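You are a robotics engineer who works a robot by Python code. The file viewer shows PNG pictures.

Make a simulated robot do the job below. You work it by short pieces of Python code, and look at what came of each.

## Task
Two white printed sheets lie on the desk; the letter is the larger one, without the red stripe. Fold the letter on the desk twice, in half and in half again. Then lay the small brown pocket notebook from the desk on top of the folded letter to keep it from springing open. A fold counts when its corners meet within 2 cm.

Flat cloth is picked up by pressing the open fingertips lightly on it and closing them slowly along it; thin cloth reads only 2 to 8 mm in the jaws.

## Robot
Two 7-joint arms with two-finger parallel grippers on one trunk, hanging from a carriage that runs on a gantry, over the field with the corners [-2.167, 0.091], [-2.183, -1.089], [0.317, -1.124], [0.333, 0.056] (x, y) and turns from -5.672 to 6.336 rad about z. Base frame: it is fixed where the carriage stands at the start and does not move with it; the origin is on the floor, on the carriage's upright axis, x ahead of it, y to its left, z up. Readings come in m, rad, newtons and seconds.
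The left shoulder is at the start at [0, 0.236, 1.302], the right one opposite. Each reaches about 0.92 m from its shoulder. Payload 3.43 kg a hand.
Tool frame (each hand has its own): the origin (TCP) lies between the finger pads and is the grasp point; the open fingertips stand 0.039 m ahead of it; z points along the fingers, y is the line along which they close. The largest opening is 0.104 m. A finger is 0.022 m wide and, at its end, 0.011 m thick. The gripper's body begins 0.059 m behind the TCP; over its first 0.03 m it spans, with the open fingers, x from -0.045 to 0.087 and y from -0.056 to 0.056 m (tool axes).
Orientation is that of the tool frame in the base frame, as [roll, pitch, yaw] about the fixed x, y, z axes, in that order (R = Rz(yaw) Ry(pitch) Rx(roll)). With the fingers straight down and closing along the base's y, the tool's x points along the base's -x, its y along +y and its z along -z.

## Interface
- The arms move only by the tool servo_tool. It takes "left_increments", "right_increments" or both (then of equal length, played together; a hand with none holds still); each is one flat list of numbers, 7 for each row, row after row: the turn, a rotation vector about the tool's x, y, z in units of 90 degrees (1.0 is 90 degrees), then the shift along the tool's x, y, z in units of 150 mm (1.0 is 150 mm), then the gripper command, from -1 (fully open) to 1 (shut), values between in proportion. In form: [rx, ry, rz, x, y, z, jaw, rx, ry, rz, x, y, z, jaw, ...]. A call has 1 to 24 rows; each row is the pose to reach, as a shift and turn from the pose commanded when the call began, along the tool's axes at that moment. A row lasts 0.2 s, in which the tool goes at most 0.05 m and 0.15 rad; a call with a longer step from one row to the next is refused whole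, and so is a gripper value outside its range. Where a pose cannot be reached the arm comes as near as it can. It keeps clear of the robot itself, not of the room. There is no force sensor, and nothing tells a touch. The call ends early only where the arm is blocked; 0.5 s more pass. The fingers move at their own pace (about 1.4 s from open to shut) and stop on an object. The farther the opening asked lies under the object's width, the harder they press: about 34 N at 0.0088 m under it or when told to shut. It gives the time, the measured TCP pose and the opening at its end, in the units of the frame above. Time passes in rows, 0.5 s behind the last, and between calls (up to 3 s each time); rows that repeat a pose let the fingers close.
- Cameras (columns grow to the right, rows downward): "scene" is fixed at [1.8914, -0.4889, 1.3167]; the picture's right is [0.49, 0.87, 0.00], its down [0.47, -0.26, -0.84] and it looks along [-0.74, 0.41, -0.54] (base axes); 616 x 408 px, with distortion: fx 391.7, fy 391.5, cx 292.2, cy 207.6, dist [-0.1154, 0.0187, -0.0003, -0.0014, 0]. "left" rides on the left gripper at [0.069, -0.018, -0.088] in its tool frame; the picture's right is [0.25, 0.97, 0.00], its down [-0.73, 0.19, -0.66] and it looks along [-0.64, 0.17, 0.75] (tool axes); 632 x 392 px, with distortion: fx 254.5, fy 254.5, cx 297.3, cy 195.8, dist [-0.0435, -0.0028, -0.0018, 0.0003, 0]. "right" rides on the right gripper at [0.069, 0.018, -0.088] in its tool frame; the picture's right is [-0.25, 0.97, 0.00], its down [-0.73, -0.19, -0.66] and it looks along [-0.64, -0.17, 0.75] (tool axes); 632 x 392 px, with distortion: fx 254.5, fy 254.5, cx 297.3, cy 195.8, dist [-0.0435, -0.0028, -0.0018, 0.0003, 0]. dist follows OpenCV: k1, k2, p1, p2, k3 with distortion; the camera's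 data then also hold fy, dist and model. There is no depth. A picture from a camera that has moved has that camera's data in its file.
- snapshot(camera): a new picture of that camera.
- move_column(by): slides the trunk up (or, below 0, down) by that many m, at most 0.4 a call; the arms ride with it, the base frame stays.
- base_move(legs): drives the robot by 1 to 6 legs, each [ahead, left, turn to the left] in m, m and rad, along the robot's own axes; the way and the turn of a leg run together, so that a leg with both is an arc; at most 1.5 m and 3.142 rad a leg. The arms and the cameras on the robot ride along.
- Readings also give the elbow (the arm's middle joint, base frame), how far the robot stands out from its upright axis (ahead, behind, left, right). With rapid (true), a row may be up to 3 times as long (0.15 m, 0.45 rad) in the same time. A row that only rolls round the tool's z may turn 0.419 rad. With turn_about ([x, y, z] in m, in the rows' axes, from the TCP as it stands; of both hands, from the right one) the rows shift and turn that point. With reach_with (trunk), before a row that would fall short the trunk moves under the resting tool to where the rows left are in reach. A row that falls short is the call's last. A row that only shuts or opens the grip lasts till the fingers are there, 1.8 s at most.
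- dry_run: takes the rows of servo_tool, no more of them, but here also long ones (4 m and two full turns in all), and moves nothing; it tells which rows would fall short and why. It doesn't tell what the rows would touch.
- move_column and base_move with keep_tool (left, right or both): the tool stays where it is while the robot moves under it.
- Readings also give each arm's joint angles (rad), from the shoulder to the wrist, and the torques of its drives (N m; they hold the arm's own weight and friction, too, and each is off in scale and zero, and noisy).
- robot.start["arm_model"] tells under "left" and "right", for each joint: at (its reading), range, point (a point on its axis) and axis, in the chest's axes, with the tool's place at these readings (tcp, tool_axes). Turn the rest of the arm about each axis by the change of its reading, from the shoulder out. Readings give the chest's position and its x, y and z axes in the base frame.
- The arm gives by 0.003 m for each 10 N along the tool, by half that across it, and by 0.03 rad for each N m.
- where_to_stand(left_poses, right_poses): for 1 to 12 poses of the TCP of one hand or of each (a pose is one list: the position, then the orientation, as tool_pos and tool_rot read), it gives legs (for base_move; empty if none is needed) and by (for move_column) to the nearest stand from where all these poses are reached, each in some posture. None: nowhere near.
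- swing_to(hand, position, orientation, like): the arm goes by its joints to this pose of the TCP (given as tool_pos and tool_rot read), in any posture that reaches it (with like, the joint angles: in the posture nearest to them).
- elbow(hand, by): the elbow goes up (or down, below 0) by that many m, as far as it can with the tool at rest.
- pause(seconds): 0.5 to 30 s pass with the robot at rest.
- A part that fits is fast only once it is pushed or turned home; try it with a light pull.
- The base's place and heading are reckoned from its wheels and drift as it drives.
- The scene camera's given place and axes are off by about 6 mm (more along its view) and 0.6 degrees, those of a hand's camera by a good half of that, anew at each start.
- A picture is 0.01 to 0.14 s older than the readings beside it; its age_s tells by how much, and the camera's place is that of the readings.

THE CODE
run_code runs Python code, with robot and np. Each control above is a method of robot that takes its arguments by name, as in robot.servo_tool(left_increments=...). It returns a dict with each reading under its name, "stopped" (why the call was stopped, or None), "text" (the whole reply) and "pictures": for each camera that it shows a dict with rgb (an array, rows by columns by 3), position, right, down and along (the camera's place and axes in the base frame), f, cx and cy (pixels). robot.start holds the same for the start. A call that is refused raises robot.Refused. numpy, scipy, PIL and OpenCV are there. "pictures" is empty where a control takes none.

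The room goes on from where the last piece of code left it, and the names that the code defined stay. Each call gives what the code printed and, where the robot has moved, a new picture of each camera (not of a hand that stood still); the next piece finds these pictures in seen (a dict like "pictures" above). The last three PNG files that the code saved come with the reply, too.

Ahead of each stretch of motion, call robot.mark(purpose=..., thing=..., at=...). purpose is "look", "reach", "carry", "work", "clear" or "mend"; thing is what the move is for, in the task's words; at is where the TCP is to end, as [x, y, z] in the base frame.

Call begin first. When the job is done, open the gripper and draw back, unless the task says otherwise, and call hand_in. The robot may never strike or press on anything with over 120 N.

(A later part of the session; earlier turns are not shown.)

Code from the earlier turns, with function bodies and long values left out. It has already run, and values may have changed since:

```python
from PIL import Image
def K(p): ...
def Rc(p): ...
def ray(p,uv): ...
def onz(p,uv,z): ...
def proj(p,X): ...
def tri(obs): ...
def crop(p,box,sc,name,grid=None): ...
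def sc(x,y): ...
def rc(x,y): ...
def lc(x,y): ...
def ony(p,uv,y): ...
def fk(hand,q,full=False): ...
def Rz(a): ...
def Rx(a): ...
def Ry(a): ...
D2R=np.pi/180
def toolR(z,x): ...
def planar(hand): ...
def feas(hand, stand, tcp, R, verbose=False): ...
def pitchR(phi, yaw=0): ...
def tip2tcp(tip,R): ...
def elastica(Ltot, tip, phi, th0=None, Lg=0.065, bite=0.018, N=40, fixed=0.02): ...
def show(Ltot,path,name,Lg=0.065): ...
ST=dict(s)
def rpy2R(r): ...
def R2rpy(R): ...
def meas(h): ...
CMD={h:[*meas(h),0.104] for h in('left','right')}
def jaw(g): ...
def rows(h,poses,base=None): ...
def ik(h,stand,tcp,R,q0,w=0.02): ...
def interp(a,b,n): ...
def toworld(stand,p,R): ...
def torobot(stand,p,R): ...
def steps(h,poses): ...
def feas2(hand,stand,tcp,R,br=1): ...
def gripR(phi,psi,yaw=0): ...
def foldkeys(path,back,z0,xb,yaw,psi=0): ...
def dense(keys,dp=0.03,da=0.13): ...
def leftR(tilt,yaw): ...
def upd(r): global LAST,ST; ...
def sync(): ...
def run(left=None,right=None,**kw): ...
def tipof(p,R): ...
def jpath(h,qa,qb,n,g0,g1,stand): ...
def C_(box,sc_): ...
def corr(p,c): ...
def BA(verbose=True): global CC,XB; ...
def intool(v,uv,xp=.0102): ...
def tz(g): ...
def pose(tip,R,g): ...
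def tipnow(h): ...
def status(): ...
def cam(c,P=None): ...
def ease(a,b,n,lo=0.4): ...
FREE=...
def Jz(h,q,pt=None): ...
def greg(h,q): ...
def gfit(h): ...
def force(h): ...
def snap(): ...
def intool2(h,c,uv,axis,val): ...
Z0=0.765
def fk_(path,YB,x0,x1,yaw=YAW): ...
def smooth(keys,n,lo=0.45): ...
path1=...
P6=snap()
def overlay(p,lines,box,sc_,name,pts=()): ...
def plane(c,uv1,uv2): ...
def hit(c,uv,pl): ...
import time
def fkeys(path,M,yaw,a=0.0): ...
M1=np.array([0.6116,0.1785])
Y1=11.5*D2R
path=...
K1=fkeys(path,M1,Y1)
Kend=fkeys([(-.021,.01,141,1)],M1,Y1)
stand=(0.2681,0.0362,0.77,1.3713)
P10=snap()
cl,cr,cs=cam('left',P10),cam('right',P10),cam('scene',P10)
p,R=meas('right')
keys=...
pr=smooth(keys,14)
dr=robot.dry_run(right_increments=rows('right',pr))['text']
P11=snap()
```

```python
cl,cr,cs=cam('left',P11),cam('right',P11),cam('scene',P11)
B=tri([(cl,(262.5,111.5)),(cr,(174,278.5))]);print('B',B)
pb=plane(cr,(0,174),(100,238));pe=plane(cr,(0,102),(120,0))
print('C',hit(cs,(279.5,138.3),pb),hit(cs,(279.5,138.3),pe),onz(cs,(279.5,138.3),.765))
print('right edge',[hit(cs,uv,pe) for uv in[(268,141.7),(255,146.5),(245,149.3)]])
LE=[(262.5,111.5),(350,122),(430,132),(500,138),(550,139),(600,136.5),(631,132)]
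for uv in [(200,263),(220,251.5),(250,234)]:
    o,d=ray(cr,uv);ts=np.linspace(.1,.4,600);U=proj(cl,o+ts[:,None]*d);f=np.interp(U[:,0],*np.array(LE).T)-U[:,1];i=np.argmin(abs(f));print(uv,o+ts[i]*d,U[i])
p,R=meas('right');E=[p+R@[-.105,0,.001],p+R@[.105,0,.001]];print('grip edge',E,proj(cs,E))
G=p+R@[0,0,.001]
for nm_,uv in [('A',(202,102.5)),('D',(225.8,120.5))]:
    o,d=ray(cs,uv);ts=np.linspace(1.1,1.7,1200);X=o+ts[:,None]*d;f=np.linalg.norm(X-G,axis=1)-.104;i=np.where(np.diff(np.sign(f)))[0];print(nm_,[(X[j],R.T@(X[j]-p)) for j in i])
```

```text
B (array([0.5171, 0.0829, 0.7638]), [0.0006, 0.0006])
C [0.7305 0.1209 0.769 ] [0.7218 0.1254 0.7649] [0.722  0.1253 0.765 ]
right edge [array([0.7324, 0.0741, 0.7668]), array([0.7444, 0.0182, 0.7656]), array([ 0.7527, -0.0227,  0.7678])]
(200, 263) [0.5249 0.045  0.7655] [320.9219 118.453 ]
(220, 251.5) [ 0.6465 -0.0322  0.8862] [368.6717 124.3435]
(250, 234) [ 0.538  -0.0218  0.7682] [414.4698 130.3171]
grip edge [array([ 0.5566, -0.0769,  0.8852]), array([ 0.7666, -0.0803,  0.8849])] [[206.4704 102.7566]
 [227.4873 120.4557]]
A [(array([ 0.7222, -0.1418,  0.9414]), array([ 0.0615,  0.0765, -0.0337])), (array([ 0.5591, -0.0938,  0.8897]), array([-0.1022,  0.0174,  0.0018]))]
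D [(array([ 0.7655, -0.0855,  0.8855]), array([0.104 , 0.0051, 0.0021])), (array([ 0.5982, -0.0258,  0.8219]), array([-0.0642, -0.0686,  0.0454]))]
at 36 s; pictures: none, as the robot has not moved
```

```python
import scipy.sparse as sp, scipy.sparse.linalg as spl
class Sheet:
    def __init__(s,nx=9,ny=13,W=.21,Lh=.297,Lg=.06,diag=1,mu=.15,ks=1500.,rho=.785):
        s.nx,s.ny,s.W,s.L,s.mu,s.ks,s.diag=nx,ny,W,Lh,mu,ks,diag
        a,b=np.meshgrid(np.linspace(0,W,nx),np.linspace(0,Lh,ny),indexing='ij');s.U=np.c_[a.ravel(),b.ravel()];n=s.n=nx*ny
        I=lambda i,j:i*ny+j;T=[]
        for i in range(nx-1):
            for j in range(ny-1):
                T+=[(I(i,j),I(i+1,j),I(i+1,j+1)),(I(i,j),I(i+1,j+1),I(i,j+1))] if diag>0 else [(I(i,j),I(i+1,j),I(i,j+1)),(I(i+1,j),I(i+1,j+1),I(i,j+1))]
        s.T=np.array(T);ed={}
        for t in T:
            for k in range(3): ed.setdefault(tuple(sorted((t[k],t[(k+1)%3]))),[]).append(t[(k+2)%3])
        s.E=np.array(list(ed));s.l0=np.linalg.norm(s.U[s.E[:,0]]-s.U[s.E[:,1]],axis=1);ar=W*Lh/len(T);Q=np.zeros((n,n))
        cot=lambda u,v:(u@v)/abs(u[0]*v[1]-u[1]*v[0])
        for (i,j),o in ed.items():
            if len(o)<2: continue
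            x0,x1,x2,x3=s.U[[i,j,o[0],o[1]]];c01,c02,c03,c04=cot(x1-x0,x2-x0),cot(x1-x0,x3-x0),cot(x0-x1,x2-x1),cot(x0-x1,x3-x1)
            k=np.array([c03+c04,c01+c02,-c01-c03,-c02-c04]);ix=[i,j,o[0],o[1]];Q[np.ix_(ix,ix)]+=np.outer(k,k)/(2*ar)
        s.Q=sp.kron(sp.csr_matrix(Q*rho*Lg**3),sp.eye(3)).tocsr();s.w=np.full(n,rho*W*Lh/n);s.kc=20.;s.N=s.w.copy()
    def bary(s,a,b):
        for t in s.T:
            M=np.vstack([s.U[t].T,np.ones(3)]);l=np.linalg.solve(M,[a,b,1])
            if l.min()>-1e-9: v=np.zeros(s.n);v[t]=l;return v
    def flat(s,M,yaw): s.X=np.c_[s.U-[s.W/2,s.L],np.zeros(s.n)]@Rz(yaw).T+[M[0],M[1],0]
    def solve(s,cons,it=60):
        # cons: list of (bary vector, target, stiffness (3,))
        n=s.n;X0=s.X.copy();Cm=sp.kron(sp.csr_matrix(np.array([c[0] for c in cons])),sp.eye(3)).tocsr();ct=np.concatenate([c[1] for c in cons]);ck=np.concatenate([np.ones(3)*c[2] for c in cons])
        H0=s.Q+Cm.T@sp.diags(ck)@Cm;i,j=s.E.T;eps=3e-4
        def en(X,grad=False):
            x=X.ravel();d=X[i]-X[j];l=np.linalg.norm(d,axis=1);e=l-s.l0;r=Cm@x-ct;pen=np.minimum(X[:,2],0);u=(X-X0)[:,:2];un=np.sqrt((u*u).sum(1)+eps**2);Qx=s.Q@x
            E=.5*s.ks*e@e+.5*x@Qx+.5*(ck*r)@r+s.w@X[:,2]+.5*s.kc*pen@pen+s.mu*s.N@un
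            if not grad: return E
            g=(Qx+Cm.T@(ck*r)).reshape(n,3);t=d/l[:,None];f=s.ks*e[:,None]*t;np.add.at(g,i,f);np.add.at(g,j,-f);g[:,2]+=s.w+s.kc*pen;g[:,:2]+=(s.mu*s.N/un)[:,None]*u
            tt=t[:,:,None]*t[:,None,:];Kb=s.ks*(tt+np.maximum(e/l,0)[:,None,None]*(np.eye(3)-tt))
            ii=(3*i[:,None,None]+np.arange(3)[:,None]+0*np.arange(3));ij=(3*i[:,None,None]+np.arange(3)+0*np.arange(3)[:,None]);ji=ii+3*(j-i)[:,None,None];jj=ij+3*(j-i)[:,None,None]
            H=sp.coo_matrix((np.r_[Kb.ravel(),Kb.ravel(),-Kb.ravel(),-Kb.ravel()],(np.r_[ii.ravel(),ji.ravel(),ii.ravel(),ji.ravel()],np.r_[ij.ravel(),jj.ravel(),jj.ravel(),ij.ravel()])),shape=(3*n,3*n))
            dg=np.c_[s.mu*s.N/un,s.mu*s.N/un,s.kc*(X[:,2]<0)]+1e-3
            return E,g.ravel(),(H+H0+sp.diags(dg.ravel())).tocsc()
        X=s.X
        for k in range(it):
            E,g,H=en(X,True);dx=-spl.spsolve(H,g).reshape(n,3);a=1.
            while en(X+a*dx)>E and a>1e-4: a*=.5
            X=X+a*dx
            if k%10==9: s.N=.5*s.N+.5*s.kc*np.maximum(-X[:,2],0)
            if np.abs(dx).max()<3e-5 and k>10: break
        s.X=X;s.F=(-ck*(Cm@X.ravel()-ct)).reshape(-1,3);return k
    def corners(s): return {k:s.X[v]+[0,0,Z0] for k,v in dict(A=0,B=s.ny-1,C=s.n-1,D=s.n-s.ny).items()}
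    def yaw(s): c=s.corners();d=c['C']-c['B'];return np.arctan2(d[1],d[0])/D2R
def gripcons(sh,tip,R,bite=.019,k=30.):
    if not hasattr(sh,'gb'): sh.gb=[(sh.bary(sh.W/2+x,b),x,b) for x in(-.01,.01) for b in(0.0,bite)]
    return [(v,np.array(tip)-[0,0,Z0]+R@[x,0,b-bite],k) for v,x,b in sh.gb]
def drive(sh,keys,extra=(),n=2,it=40):
    for a,b in zip(keys[:-1],keys[1:]):
        for t in np.linspace(0,1,n+1)[1:]:
            v=np.array(a)+(np.array(b)-a)*t;sh.solve(gripcons(sh,v[:3],pitchR(v[3],v[4]*D2R))+list(extra),it)
def drawsheet(sh,c,box,sc_,name,P=None):
    G=(sh.X+[0,0,Z0]).reshape(sh.nx,sh.ny,3);overlay(c,[(G[i],'red' if i==0 else 'blue' if i==sh.nx-1 else 'orange') for i in range(0,sh.nx,2)]+[(G[:,j],'lime') for j in range(0,sh.ny,2)],box,sc_,name)
up=[(.654,-.162,.765,0,0),(.654,-.158,.79,24,0),(.654,-.145,.823,42,0),(.654,-.121,.854,62,0),(.654,-.088,.875,81,0),(.658,-.085,.87,95,0),(.6615,-.0843,.867,108,-1)]
t0=time.time()
for dg in (1,-1):
    sh=Sheet(diag=dg,mu=.1);sh.flat((.654,.116),0);drive(sh,up,n=3);drive(sh,[up[-1]]*3);print(dg,sh.yaw(),sh.corners(),time.time()-t0)
    drawsheet(sh,cam('scene',P11),(180,75,310,165),8,'a.png' if dg>0 else 'b.png')
```

```text
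1 0.6557059407330785 {'A': array([ 0.5566, -0.0844,  0.8859]), 'B': array([0.554 , 0.1251, 0.765 ]), 'C': array([0.764 , 0.1275, 0.765 ]), 'D': array([ 0.7664, -0.0793,  0.8859])} 1.9413907527923584
-1 3.349729745910526 {'A': array([ 0.5568, -0.0795,  0.8875]), 'B': array([0.5436, 0.1204, 0.765 ]), 'C': array([0.7532, 0.1327, 0.765 ]), 'D': array([ 0.7666, -0.0833,  0.884 ])} 4.1418421268463135
at 36 s; pictures: a.png, b.png
```

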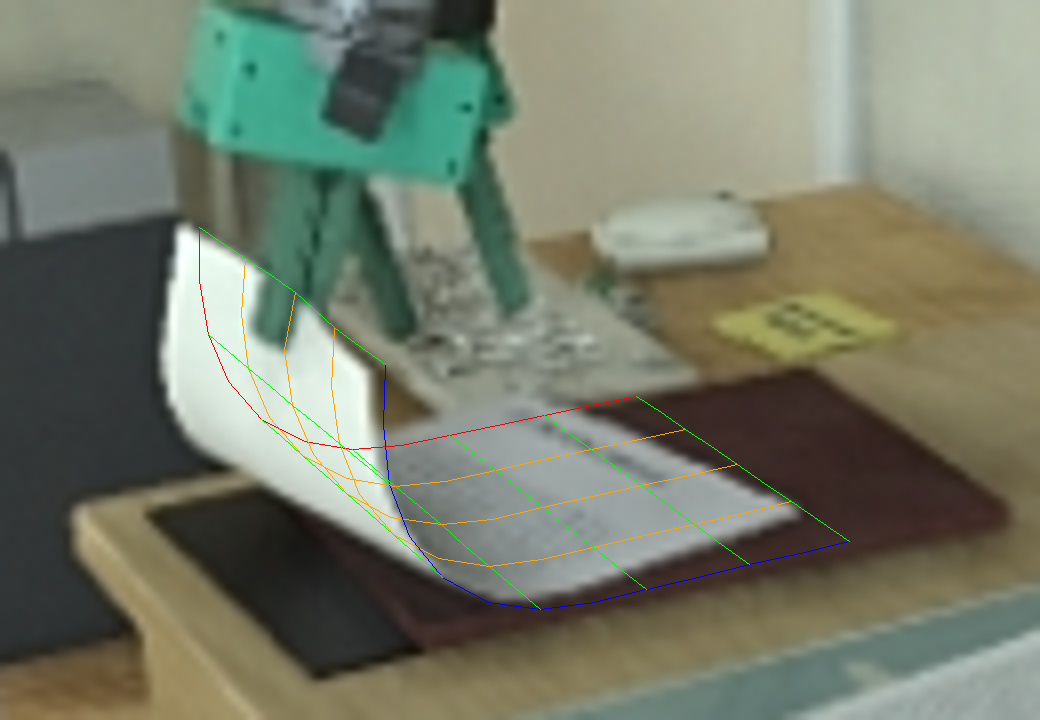

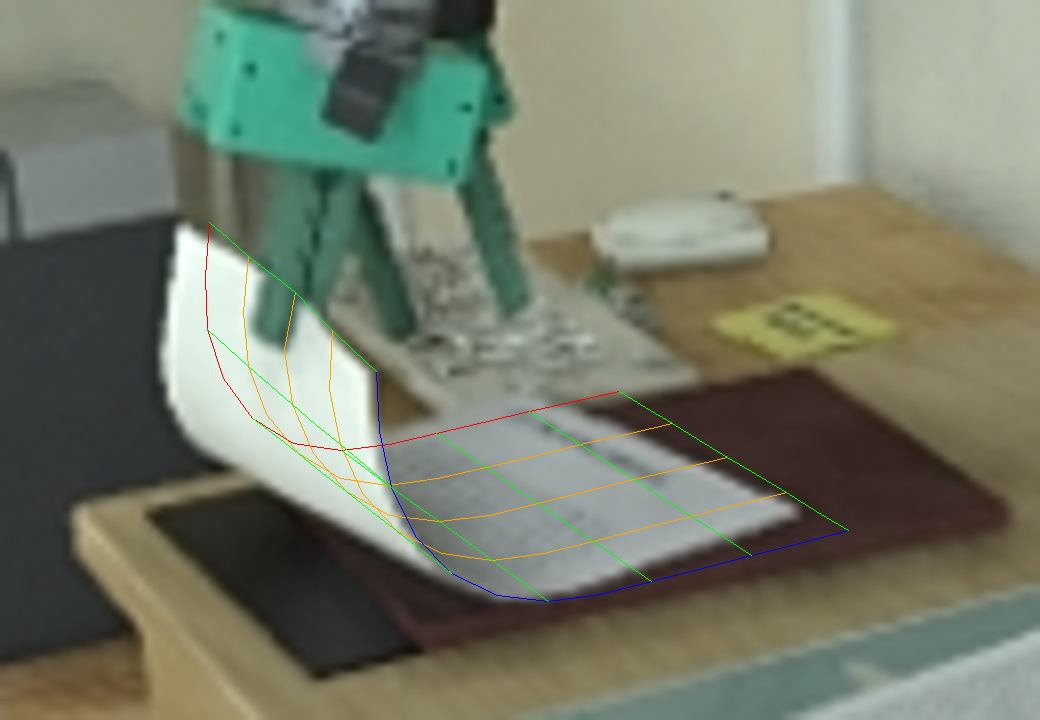

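```python
print('measured A (0.559,-0.094,0.890) B (0.517,0.083) C (0.722,0.125) D (0.7655,-0.0855,0.8855)')
for nx,ny,ks in [(7,9,100),(9,13,100)]:
  for dg in (1,-1):
    t0=time.time();sh=Sheet(nx,ny,diag=dg,mu=.01,ks=ks,Lg=.065);sh.flat((.654,.116),0);drive(sh,up,n=2);drive(sh,[up[-1]]*8,it=100);print(nx,dg,round(sh.yaw(),1),sh.corners(),round(time.time()-t0,1))
    if nx==9: drawsheet(sh,cam('scene',P11),(180,75,310,165),8,'a.png' if dg>0 else 'b.png')
```

```text
measured A (0.559,-0.094,0.890) B (0.517,0.083) C (0.722,0.125) D (0.7655,-0.0855,0.8855)
7 1 -11.7 {'A': array([ 0.5565, -0.0749,  0.8821]), 'B': array([0.6028, 0.1415, 0.765 ]), 'C': array([0.8085, 0.099 , 0.765 ]), 'D': array([ 0.7658, -0.0886,  0.889 ])} 1.2
7 -1 9.7 {'A': array([ 0.5571, -0.085 ,  0.889 ]), 'B': array([0.5209, 0.104 , 0.765 ]), 'C': array([0.7279, 0.1393, 0.765 ]), 'D': array([ 0.7667, -0.0785,  0.8821])} 1.1
9 1 -10.6 {'A': array([ 0.5563, -0.076 ,  0.8816]), 'B': array([0.5993, 0.1445, 0.765 ]), 'C': array([0.8057, 0.1058, 0.765 ]), 'D': array([ 0.7658, -0.0881,  0.8892])} 1.9
9 -1 8.6 {'A': array([ 0.5571, -0.0845,  0.8892]), 'B': array([0.524 , 0.1107, 0.765 ]), 'C': array([0.7316, 0.1422, 0.765 ]), 'D': array([ 0.7669, -0.0796,  0.8816])} 2.0
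at 36 s; pictures: a.png, b.png
```

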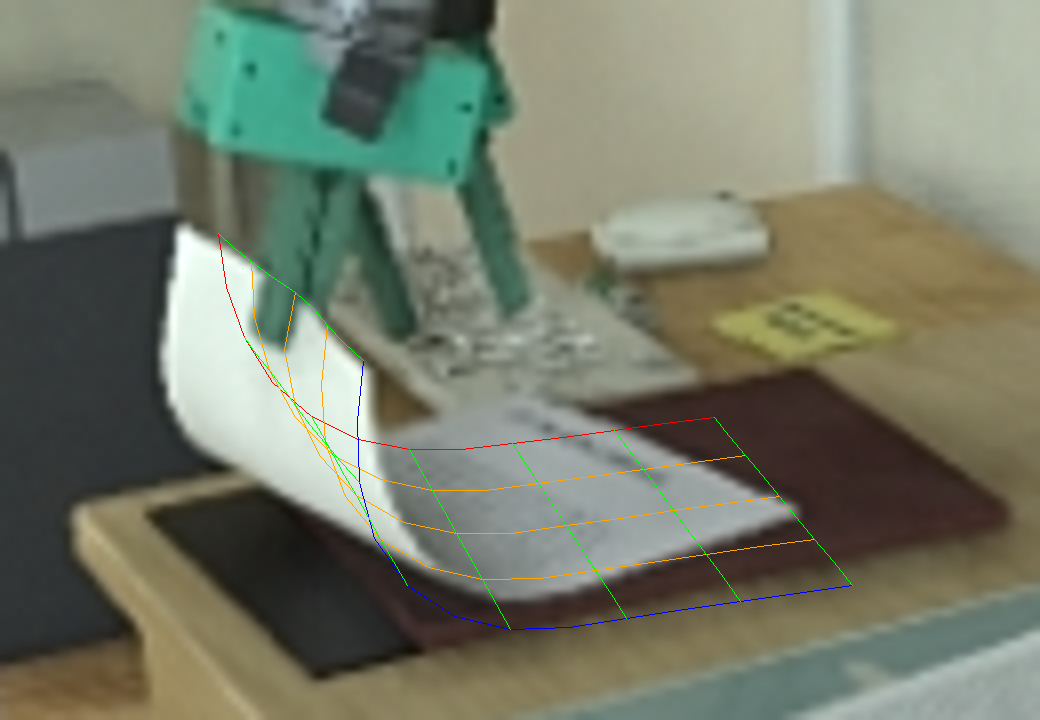

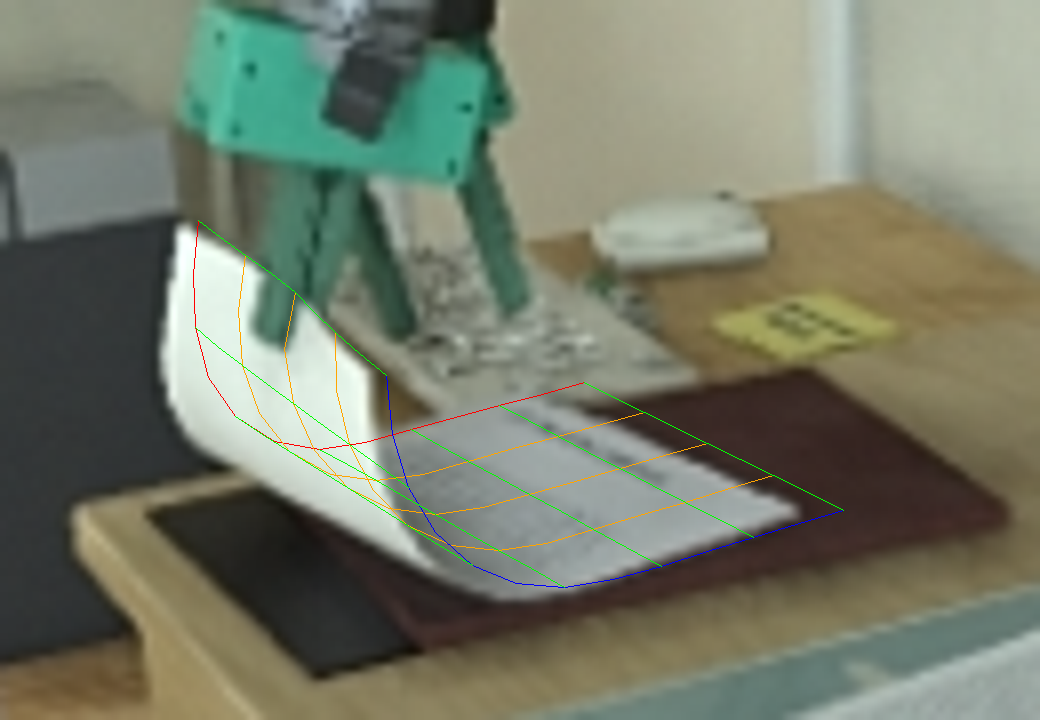

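```python
def pincons(sh,pts,k=30.):
    out=[]
    for a,b in pts:
        v=sh.bary(a,b);out.append((v,v@sh.X*[1,1,0],k))
    return out
for nx,ny,Lg in [(5,7,.065),(7,9,.04),(7,9,.05),(7,9,.08),(7,11,.05)]:
    sh=Sheet(nx,ny,diag=-1,mu=.01,ks=100,Lg=Lg);sh.flat((.654,.116),0);drive(sh,up,n=2);drive(sh,[up[-1]]*8,it=100);print(nx,Lg,round(sh.yaw(),1),sh.corners())
f1=[(.654,-.162,.765,0,0)]+[(.654,.116+y,.765+z,ph,0) for y,z,ph in path1[:6]]
for Lg,nm_ in [(.05,'a.png'),(.07,'b.png')]:
    sh=Sheet(7,9,diag=-1,mu=.05,ks=100,Lg=Lg);sh.flat((.654,.116),0);pc=pincons(sh,[(.016,.197),(.016,.205)]);drive(sh,f1,pc,n=3);drive(sh,[f1[-1]]*4,pc,it=100);print(round(sh.yaw(),1),sh.corners(),sh.F[-2:])
    drawsheet(sh,cam('scene',P6),(200,85,300,165),10,nm_)
```

```text
5 0.065 10.0 {'A': array([ 0.5569, -0.0812,  0.8883]), 'B': array([0.5206, 0.0968, 0.7649]), 'C': array([0.7274, 0.1331, 0.7649]), 'D': array([ 0.7667, -0.0803,  0.8823])}
7 0.04 7.1 {'A': array([ 0.5567, -0.075 ,  0.8846]), 'B': array([0.5313, 0.0996, 0.765 ]), 'C': array([0.7397, 0.1254, 0.765 ]), 'D': array([ 0.7666, -0.0771,  0.8834])}
7 0.05 8.2 {'A': array([ 0.5568, -0.0811,  0.8872]), 'B': array([0.5267, 0.1009, 0.765 ]), 'C': array([0.7346, 0.1309, 0.765 ]), 'D': array([ 0.7667, -0.0779,  0.8829])}
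7 0.08 10.4 {'A': array([ 0.5574, -0.0872,  0.8908]), 'B': array([0.517 , 0.1066, 0.765 ]), 'C': array([0.7235, 0.1446, 0.765 ]), 'D': array([ 0.7668, -0.0787,  0.8808])}
7 0.05 9.3 {'A': array([ 0.5568, -0.0807,  0.8873]), 'B': array([0.523 , 0.1016, 0.765 ]), 'C': array([0.7303, 0.1356, 0.765 ]), 'D': array([ 0.7667, -0.0775,  0.8825])}
2.2 {'A': array([0.5495, 0.0036, 0.8838]), 'B': array([0.5452, 0.1154, 0.765 ]), 'C': array([0.755 , 0.1234, 0.765 ]), 'D': array([ 0.7589, -0.0014,  0.8922])} [[ 0.0009 -0.0036  0.0016]
 [ 0.0094 -0.0033  0.0006]]
4.3 {'A': array([ 0.5489, -0.0062,  0.8876]), 'B': array([0.5415, 0.1148, 0.765 ]), 'C': array([0.7509, 0.1304, 0.765 ]), 'D': array([ 0.7586, -0.0065,  0.8976])} [[ 0.0019 -0.007   0.0032]
 [ 0.0187 -0.0061  0.0006]]
at 36 s; pictures: a.png, b.png
```

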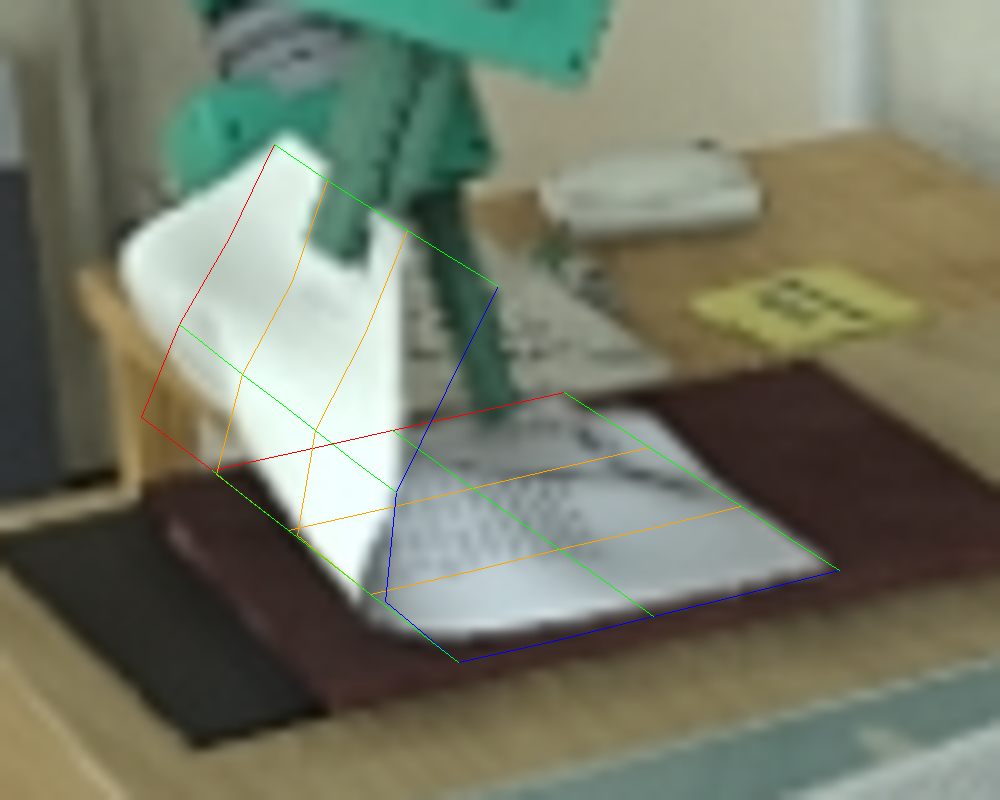

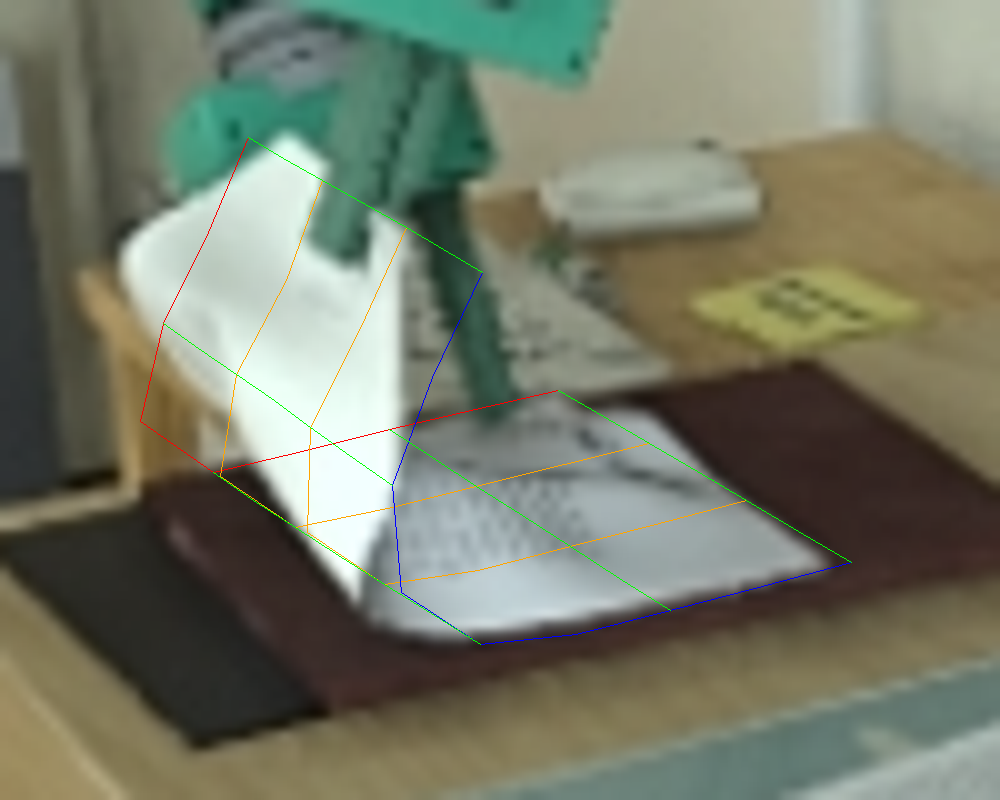

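```python
def view(sh,name,c=None): drawsheet(sh,c or cam('scene',P11),(190,85,310,165),9,name)
def trial(keys,Lg=.075,nx=9,ny=13,pins=((.018,.24),(.018,.285)),name=None):
    sh=Sheet(nx,ny,diag=-1,mu=.03,ks=150,Lg=Lg);sh.flat((.654,.116),0);drive(sh,up,n=2);k0=(.662,-.085,.867,108,-10);drive(sh,[up[-1]]+[k0]*6,it=80)
    c=sh.corners();M=(c['B']+c['C'])/2;yw=sh.yaw();pc=pincons(sh,pins);prev=k0;print('start',round(yw,1),Rz(-yw*D2R)@(np.array(k0[:3])-M))
    for a,y,z,ph,dy in keys:
        k=(*(np.array([M[0],M[1],Z0])+Rz(yw*D2R)@[a,y,z]),ph,yw+dy);drive(sh,[prev,k,k],pc,n=2,it=60);prev=k
        G=sh.X.reshape(nx,ny,3);c=sh.corners();f=lambda X:np.round((Rz(-yw*D2R)@(X-M))*1e3).astype(int)
        print((a,y,z,ph,dy),'hump %.0f'%(G[:,-4:,2].max()*1e3),'A',f(c['A']),'D',f(c['D']),'C',f(c['C']),'pinF',np.round(sh.F[-len(pins):].sum(0)*1e3),np.round(sh.F[-1]*1e3))
    if name: view(sh,name)
    return sh,pc,prev
ka=[(0,-.175,.097,124,-10),(0,-.15,.082,134,-8),(0,-.12,.068,139,-6),(0,-.09,.056,141,-4),(0,-.06,.046,141,-2),(0,-.035,.035,141,0),(0,-.021,.011,141,0)]
kb=[(a,y,z,p,0) for a,y,z,p,d in ka]
kc=[(a+o,y,z,p,d) for (a,y,z,p,d),o in zip(ka,(.01,.02,.025,.025,.02,.01,0))]
for k,nm_ in((ka,'a.png'),(kb,'b.png'),(kc,'c.png')): trial(k,name=nm_)
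```

```text
start 3.2 [ 0.0023 -0.2161  0.102 ]
(0, -0.175, 0.097, 124, -10) hump -0 A [-102 -151  115] D [ 105 -187  115] C [105  -4   0] pinF [ 15. -16.   1.] [-5. -8.  0.]
(0, -0.15, 0.082, 134, -8) hump -0 A [-102 -125   97] D [ 105 -157  103] C [106  -5   0] pinF [ 21. -16.   1.] [-8. -8.  0.]
(0, -0.12, 0.068, 139, -6) hump -0 A [-103  -94   79] D [ 105 -119   89] C [106  -6   0] pinF [ 25. -11.   1.] [-9. -6.  0.]
(0, -0.09, 0.056, 141, -4) hump -0 A [-103  -64   63] D [105 -82  74] C [105  -6   0] pinF [27. -5.  1.] [-6. -3.  0.]
(0, -0.06, 0.046, 141, -2) hump -0 A [-104  -37   51] D [105 -46  60] C [105  -4   0] pinF [28. -0.  1.] [ 0. -1.  0.]
(0, -0.035, 0.035, 141, 0) hump -0 A [-104  -15   38] D [105 -17  47] C [105  -1   0] pinF [27.  3.  1.] [9. 1. 0.]
(0, -0.021, 0.011, 141, 0) hump -0 A [-104   -1   14] D [104   0  19] C [105  -2   0] pinF [31.  8.  2.] [9. 4. 0.]
start 3.2 [ 0.0023 -0.2161  0.102 ]
(0, -0.175, 0.097, 124, 0) hump -0 A [-105 -162  113] D [ 105 -176  118] C [105   1   0] pinF [ 13. -15.   1.] [ 8. -7.  0.]
(0, -0.15, 0.082, 134, 0) hump -0 A [-104 -134   97] D [ 104 -148  105] C [105   0   0] pinF [ 18. -16.   1.] [ 9. -8.  0.]
(0, -0.12, 0.068, 139, 0) hump -0 A [-104 -101   79] D [ 104 -112   89] C [105  -1   0] pinF [ 21. -11.   1.] [ 7. -5.  0.]
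(0, -0.09, 0.056, 141, 0) hump -0 A [-104  -68   62] D [105 -78  75] C [105  -1   0] pinF [23. -5.  1.] [ 6. -3.  0.]
(0, -0.06, 0.046, 141, 0) hump -0 A [-104  -39   50] D [105 -44  61] C [105  -2   0] pinF [26. -1.  1.] [ 7. -1.  0.]
(0, -0.035, 0.035, 141, 0) hump -0 A [-104  -15   38] D [105 -17  47] C [105  -1   0] pinF [27.  3.  1.] [10.  1.  0.]
(0, -0.021, 0.011, 141, 0) hump -0 A [-104   -1   14] D [104   0  19] C [105  -2   0] pinF [31.  8.  2.] [9. 4. 0.]
start 3.2 [ 0.0023 -0.2161  0.102 ]
(0.01, -0.175, 0.097, 124, -10) hump -0 A [ -92 -152  118] D [ 115 -185  111] C [104   5   0] pinF [  7. -14.   1.] [18. -6.  0.]
(0.02, -0.15, 0.082, 134, -8) hump -0 A [ -82 -125  103] D [ 125 -157   96] C [102  12   0] pinF [  5. -15.   1.] [39. -5.  0.]
(0.025, -0.12, 0.068, 139, -6) hump -0 A [-77 -90  85] D [ 130 -124   82] C [102  15   0] pinF [  1. -11.   1.] [47. -2.  0.]
(0.025, -0.09, 0.056, 141, -4) hump -0 A [-76 -57  65] D [130 -90  70] C [102  14   0] pinF [ 0. -6.  1.] [42. -0.  0.]
(0.02, -0.06, 0.046, 141, -2) hump -0 A [-82 -29  50] D [125 -55  60] C [103   9   0] pinF [ 6. -2.  1.] [31.  0.  0.]
(0.01, -0.035, 0.035, 141, 0) hump -0 A [-93 -10  37] D [115 -21  47] C [104   4   0] pinF [17.  1.  1.] [21.  1.  0.]
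(0, -0.021, 0.011, 141, 0) hump -0 A [-104   -1   14] D [104   0  19] C [105  -2   0] pinF [31.  8.  2.] [10.  3.  0.]
at 36 s; pictures: a.png, b.png, c.png
```

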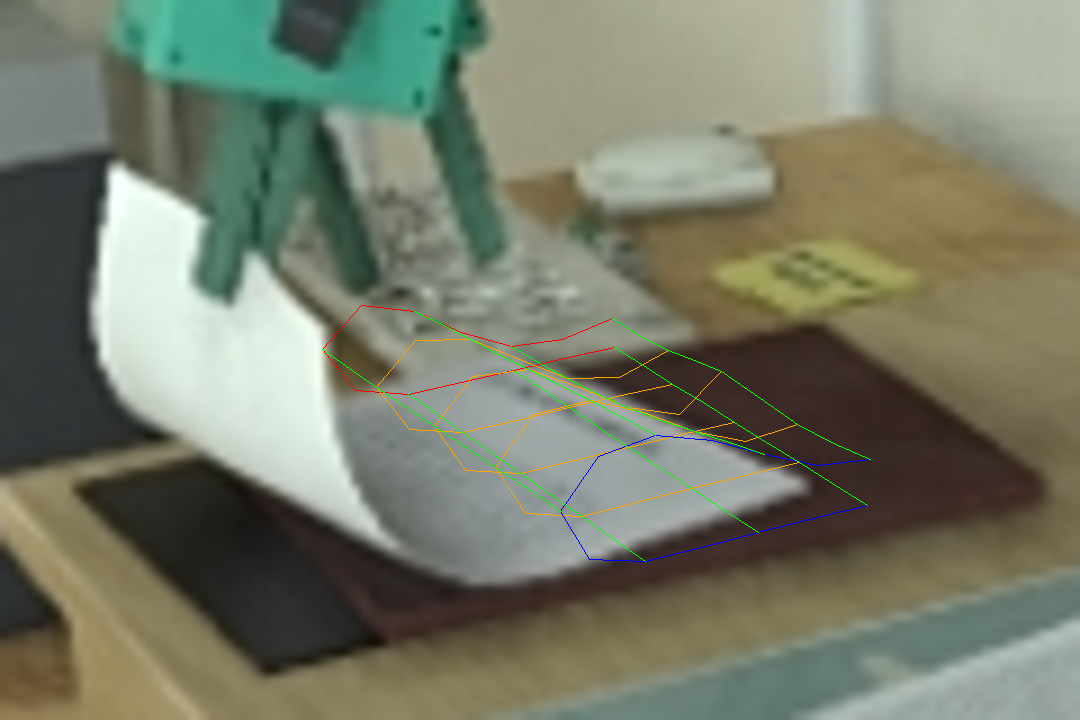

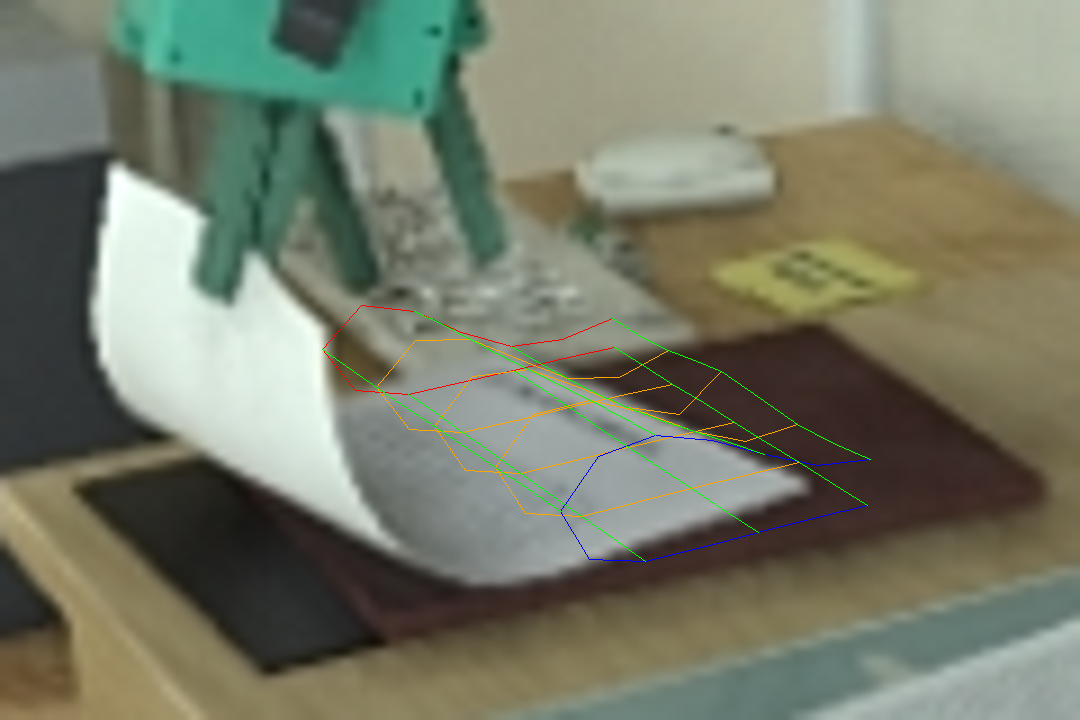

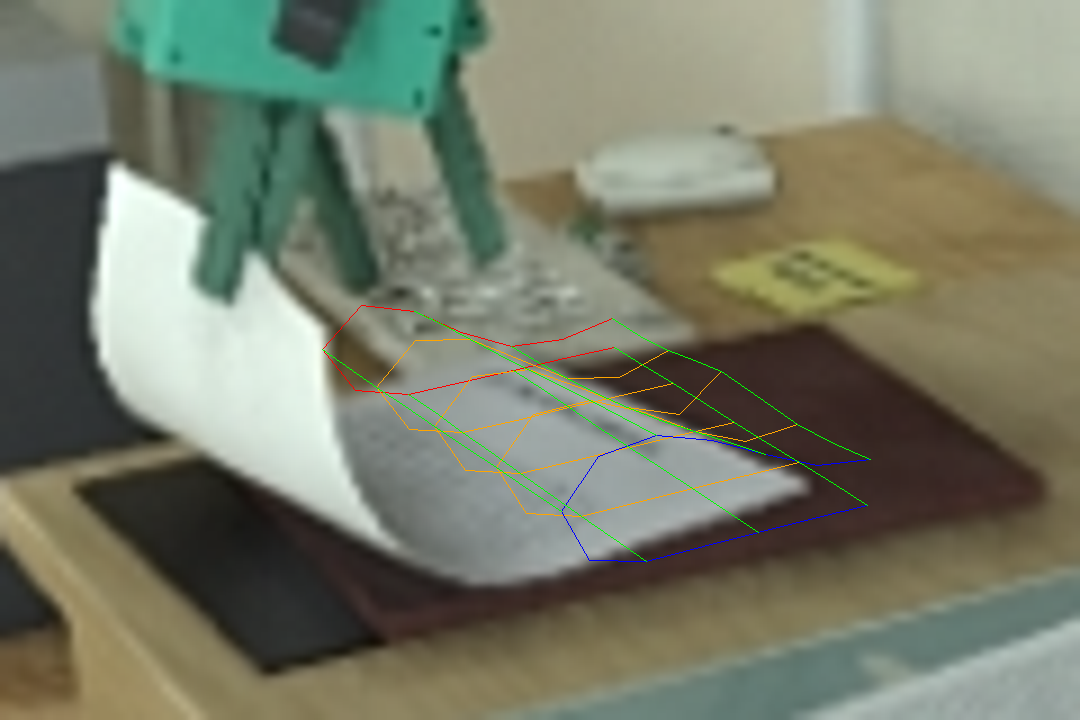

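```python
RL=leftR(54,5*D2R)
hl=pose((0.572,0.078,0.792),RL,.034)
pl=smooth([tuple(CMD['left']),pose((0.535,0.07,0.803),leftR(45,5*D2R),.042),hl],7)
pr=ease(CMD['right'],pose((0.662,-0.078,0.865),pitchR(110,-12*D2R),0),6)
print(steps('left',pl),steps('right',pr),feas2('left',stand,*hl[:2]))
dr=robot.dry_run(left_increments=rows('left',pl+[pose((0.575,0.078,0.772),RL,.034)]),right_increments=rows('right',pr+pr[-1:]*2))['text'];print(dr)
assert dr.startswith('every')
robot.mark(purpose='mend',thing='letter',at=hl[0].tolist())
run(pl,pr);status()
P12=snap();crop(P12['scene'],(180,75,310,165),10,'b.png',10);Image.fromarray(P12['left']['rgb']).resize((1264,784),Image.BICUBIC).save('a.png');crop(P12['right'],(0,0,400,310),3,'c.png',20)
```

```text
(np.float64(0.014), 0.0622) (np.float64(0.0017), 0.0443) (np.float64(0.613018432866091), array([-1.2545, -0.4271,  0.3221,  1.4349,  2.1284,  0.7458,  0.8774]))
every row is in reach
left tip [0.5717 0.0771 0.7916] err mm [-0.4 -0.8 -0.4] rot [-0.004 -0.003 -0.002] gap 0.034 
   q [-1.253, -0.672, 0.834, 1.093, 2.066, 0.681, 0.993] tq [0.07, 5.32, 9.38, 12.76, -0.57, -0.75, -0.03] elb [0.0694, 0.2221, 1.0859]
right tip [ 0.6628 -0.0782  0.8661] err mm [ 0.8 -0.1  1.4] rot [0.003 0.004 0.003] gap 0.0015 
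   q [0.276, -0.988, 0.991, 1.588, 2.039, 2.292, -0.169] tq [1.2, 1.02, 8.67, 8.9, -0.25, 0.26, 0.17] elb [0.3479, -0.1807, 1.1152]
[0.2696, 0.0358, 0.77] [0.2683, 0.0349, 1.3662] 38.9
at 39 s; pictures: scene, right, left, b.png, a.png, c.png
```

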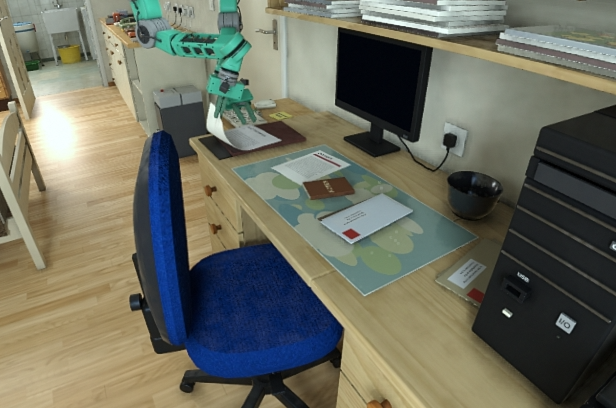

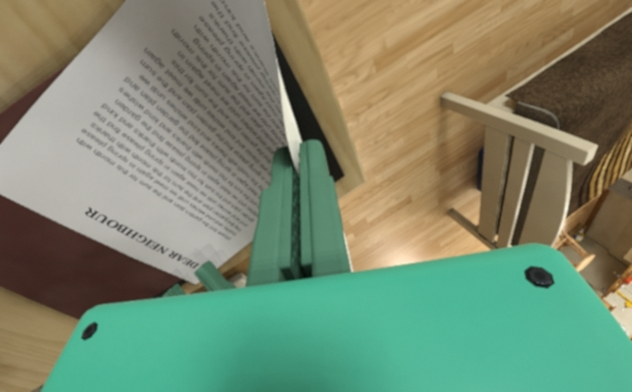

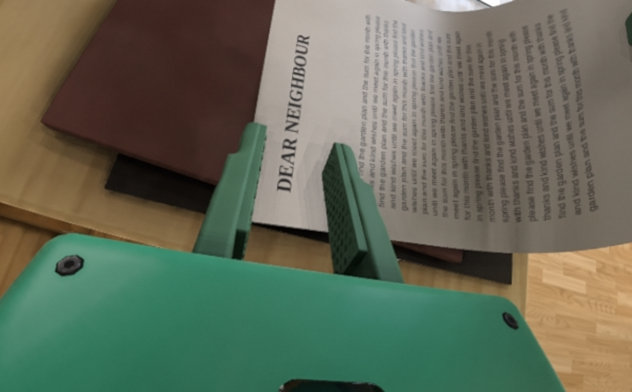

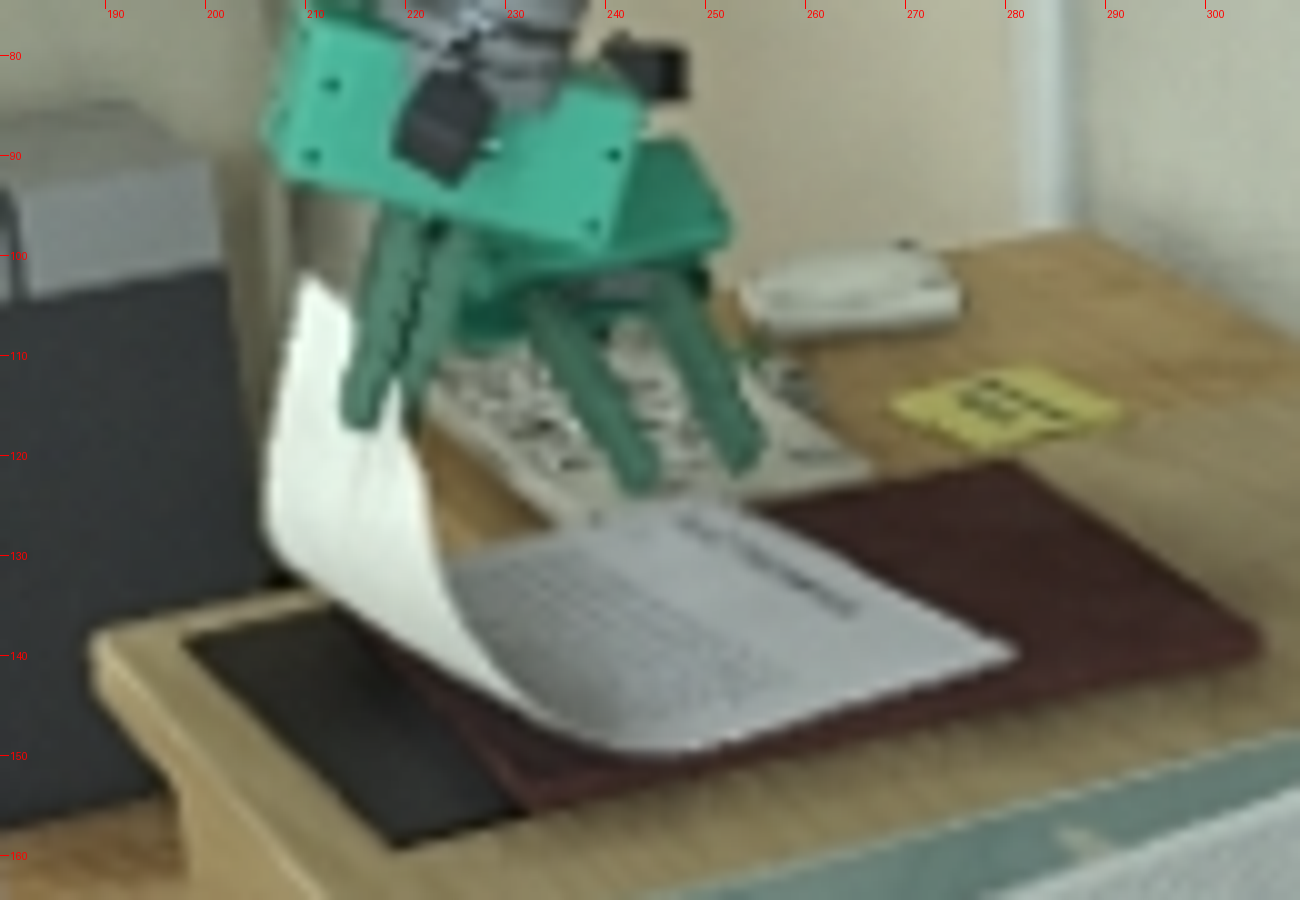

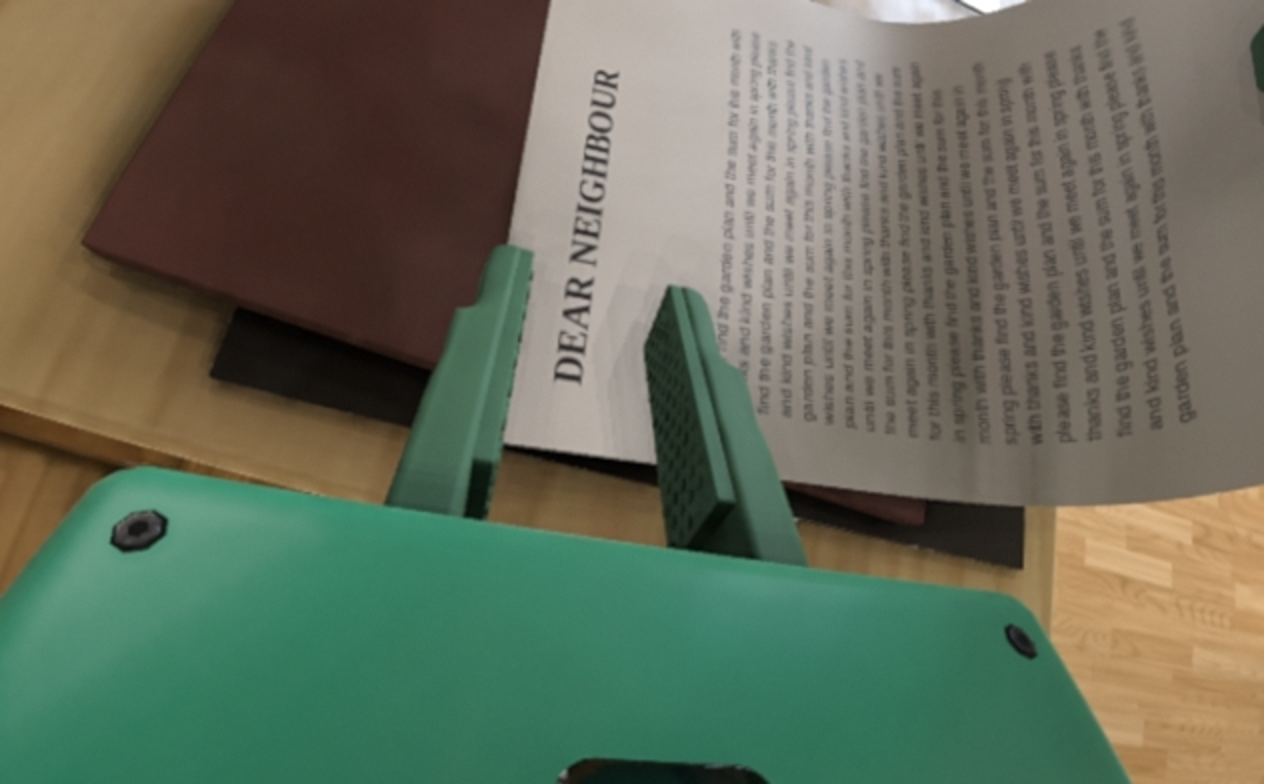

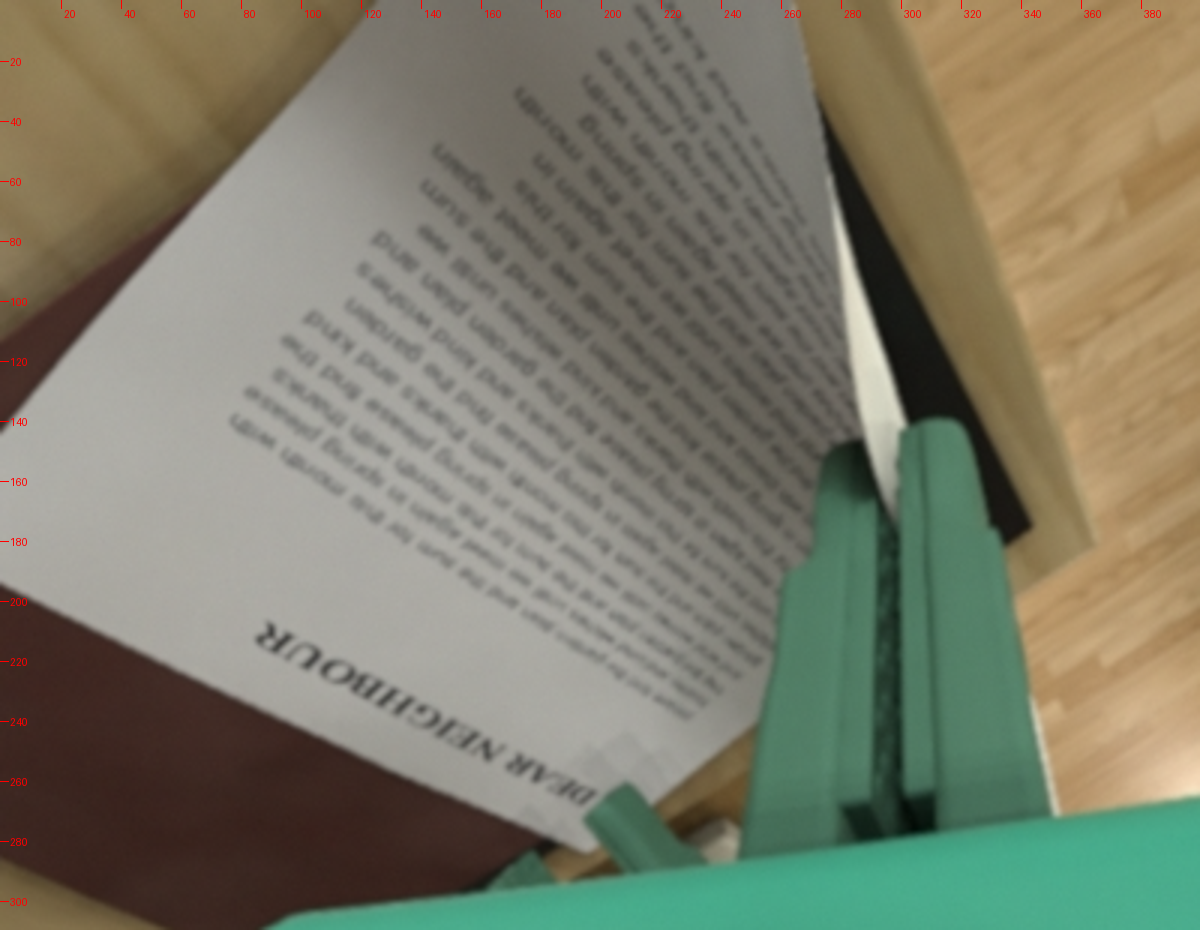

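```python
FREE.append(('left',ST['left_joint angles'],ST['left_joint torques']));FREE.append(('right',ST['right_joint angles'],ST['right_joint torques']))
cl,cr,cs=cam('left',P12),cam('right',P12),cam('scene',P12)
print('left edge',[onz(cl,uv,.7645) for uv in[(252,221),(327,231),(400,241)]])
print('back edge L',[onz(cl,uv,.7645) for uv in[(254.5,120),(264,62),(275,0)]])
print('back edge R',[onz(cr,uv,.7645) for uv in[(0,194),(100,241),(194,283.5)]])
print('right edge',[onz(cr,uv,.7645) for uv in[(0,143),(62,68)]],onz(cs,(281.3,139.7),.7645))
```

```text
left edge [array([0.5322, 0.0905, 0.7645]), array([0.538 , 0.0446, 0.7645]), array([ 0.5441, -0.0061,  0.7645])]
back edge L [array([0.5947, 0.1064, 0.7645]), array([0.6387, 0.1123, 0.7645]), array([0.6943, 0.1193, 0.7645])]
back edge R [array([0.7189, 0.1194, 0.7645]), array([0.6421, 0.1087, 0.7645]), array([0.5323, 0.0961, 0.7645])]
right edge [array([0.7423, 0.083 , 0.7645]), array([0.752 , 0.0127, 0.7645])] [0.7355 0.1253 0.7645]
at 39 s; pictures: none, as the robot has not moved
```

```python
Y1=7.2*D2R;M1=np.array([0.635,0.1102])
RL=Rz(Y1)@Rx(-0.4*D2R)@leftR(54,0)
a=pose((0.5654,0.0645,0.780),RL,.034);b=pose((0.5654,0.0645,0.7706),RL,.034)
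robot.mark(purpose='reach',thing='letter',at=b[0].tolist())
run(interp(CMD['left'],a,2)+interp(a,b,2));status();print(force('left'))
P13=snap();crop(P13['left'],(180,60,460,280),4,'a.png',10);crop(P13['right'],(120,200,280,310),6,'b.png',10)
```

```text
left tip [0.5682 0.0642 0.7761] err mm [ 2.7 -0.3  5.3] rot [ 0.003 -0.009  0.001] gap 0.0338 
   q [-1.323, -0.593, 0.764, 1.051, 1.948, 0.75, 1.136] tq [-0.53, 4.09, 6.4, 7.63, 0.3, -0.37, 0.12] elb [0.0818, 0.2193, 1.0815]
right tip [ 0.6627 -0.0777  0.8659] err mm [0.7 0.4 1.2] rot [0.003 0.004 0.003] gap 0.0015 
   q [0.276, -0.986, 0.991, 1.588, 2.039, 2.29, -0.168] tq [1.2, 1.52, 8.91, 9.21, -0.17, 0.25, 0.18] elb [0.3479, -0.1807, 1.1152]
[0.2696, 0.0358, 0.77] [0.2682, 0.0352, 1.3664] 40.2
('Fz 6.5', 'res', array([-0.53, -2.19, -2.85, -4.98,  0.94,  0.18,  0.22]), 'Jz', array([-0.  ,  0.47,  0.56,  0.5 , -0.12, -0.07, -0.  ]))
at 40 s; pictures: scene, left, a.png, b.png
```

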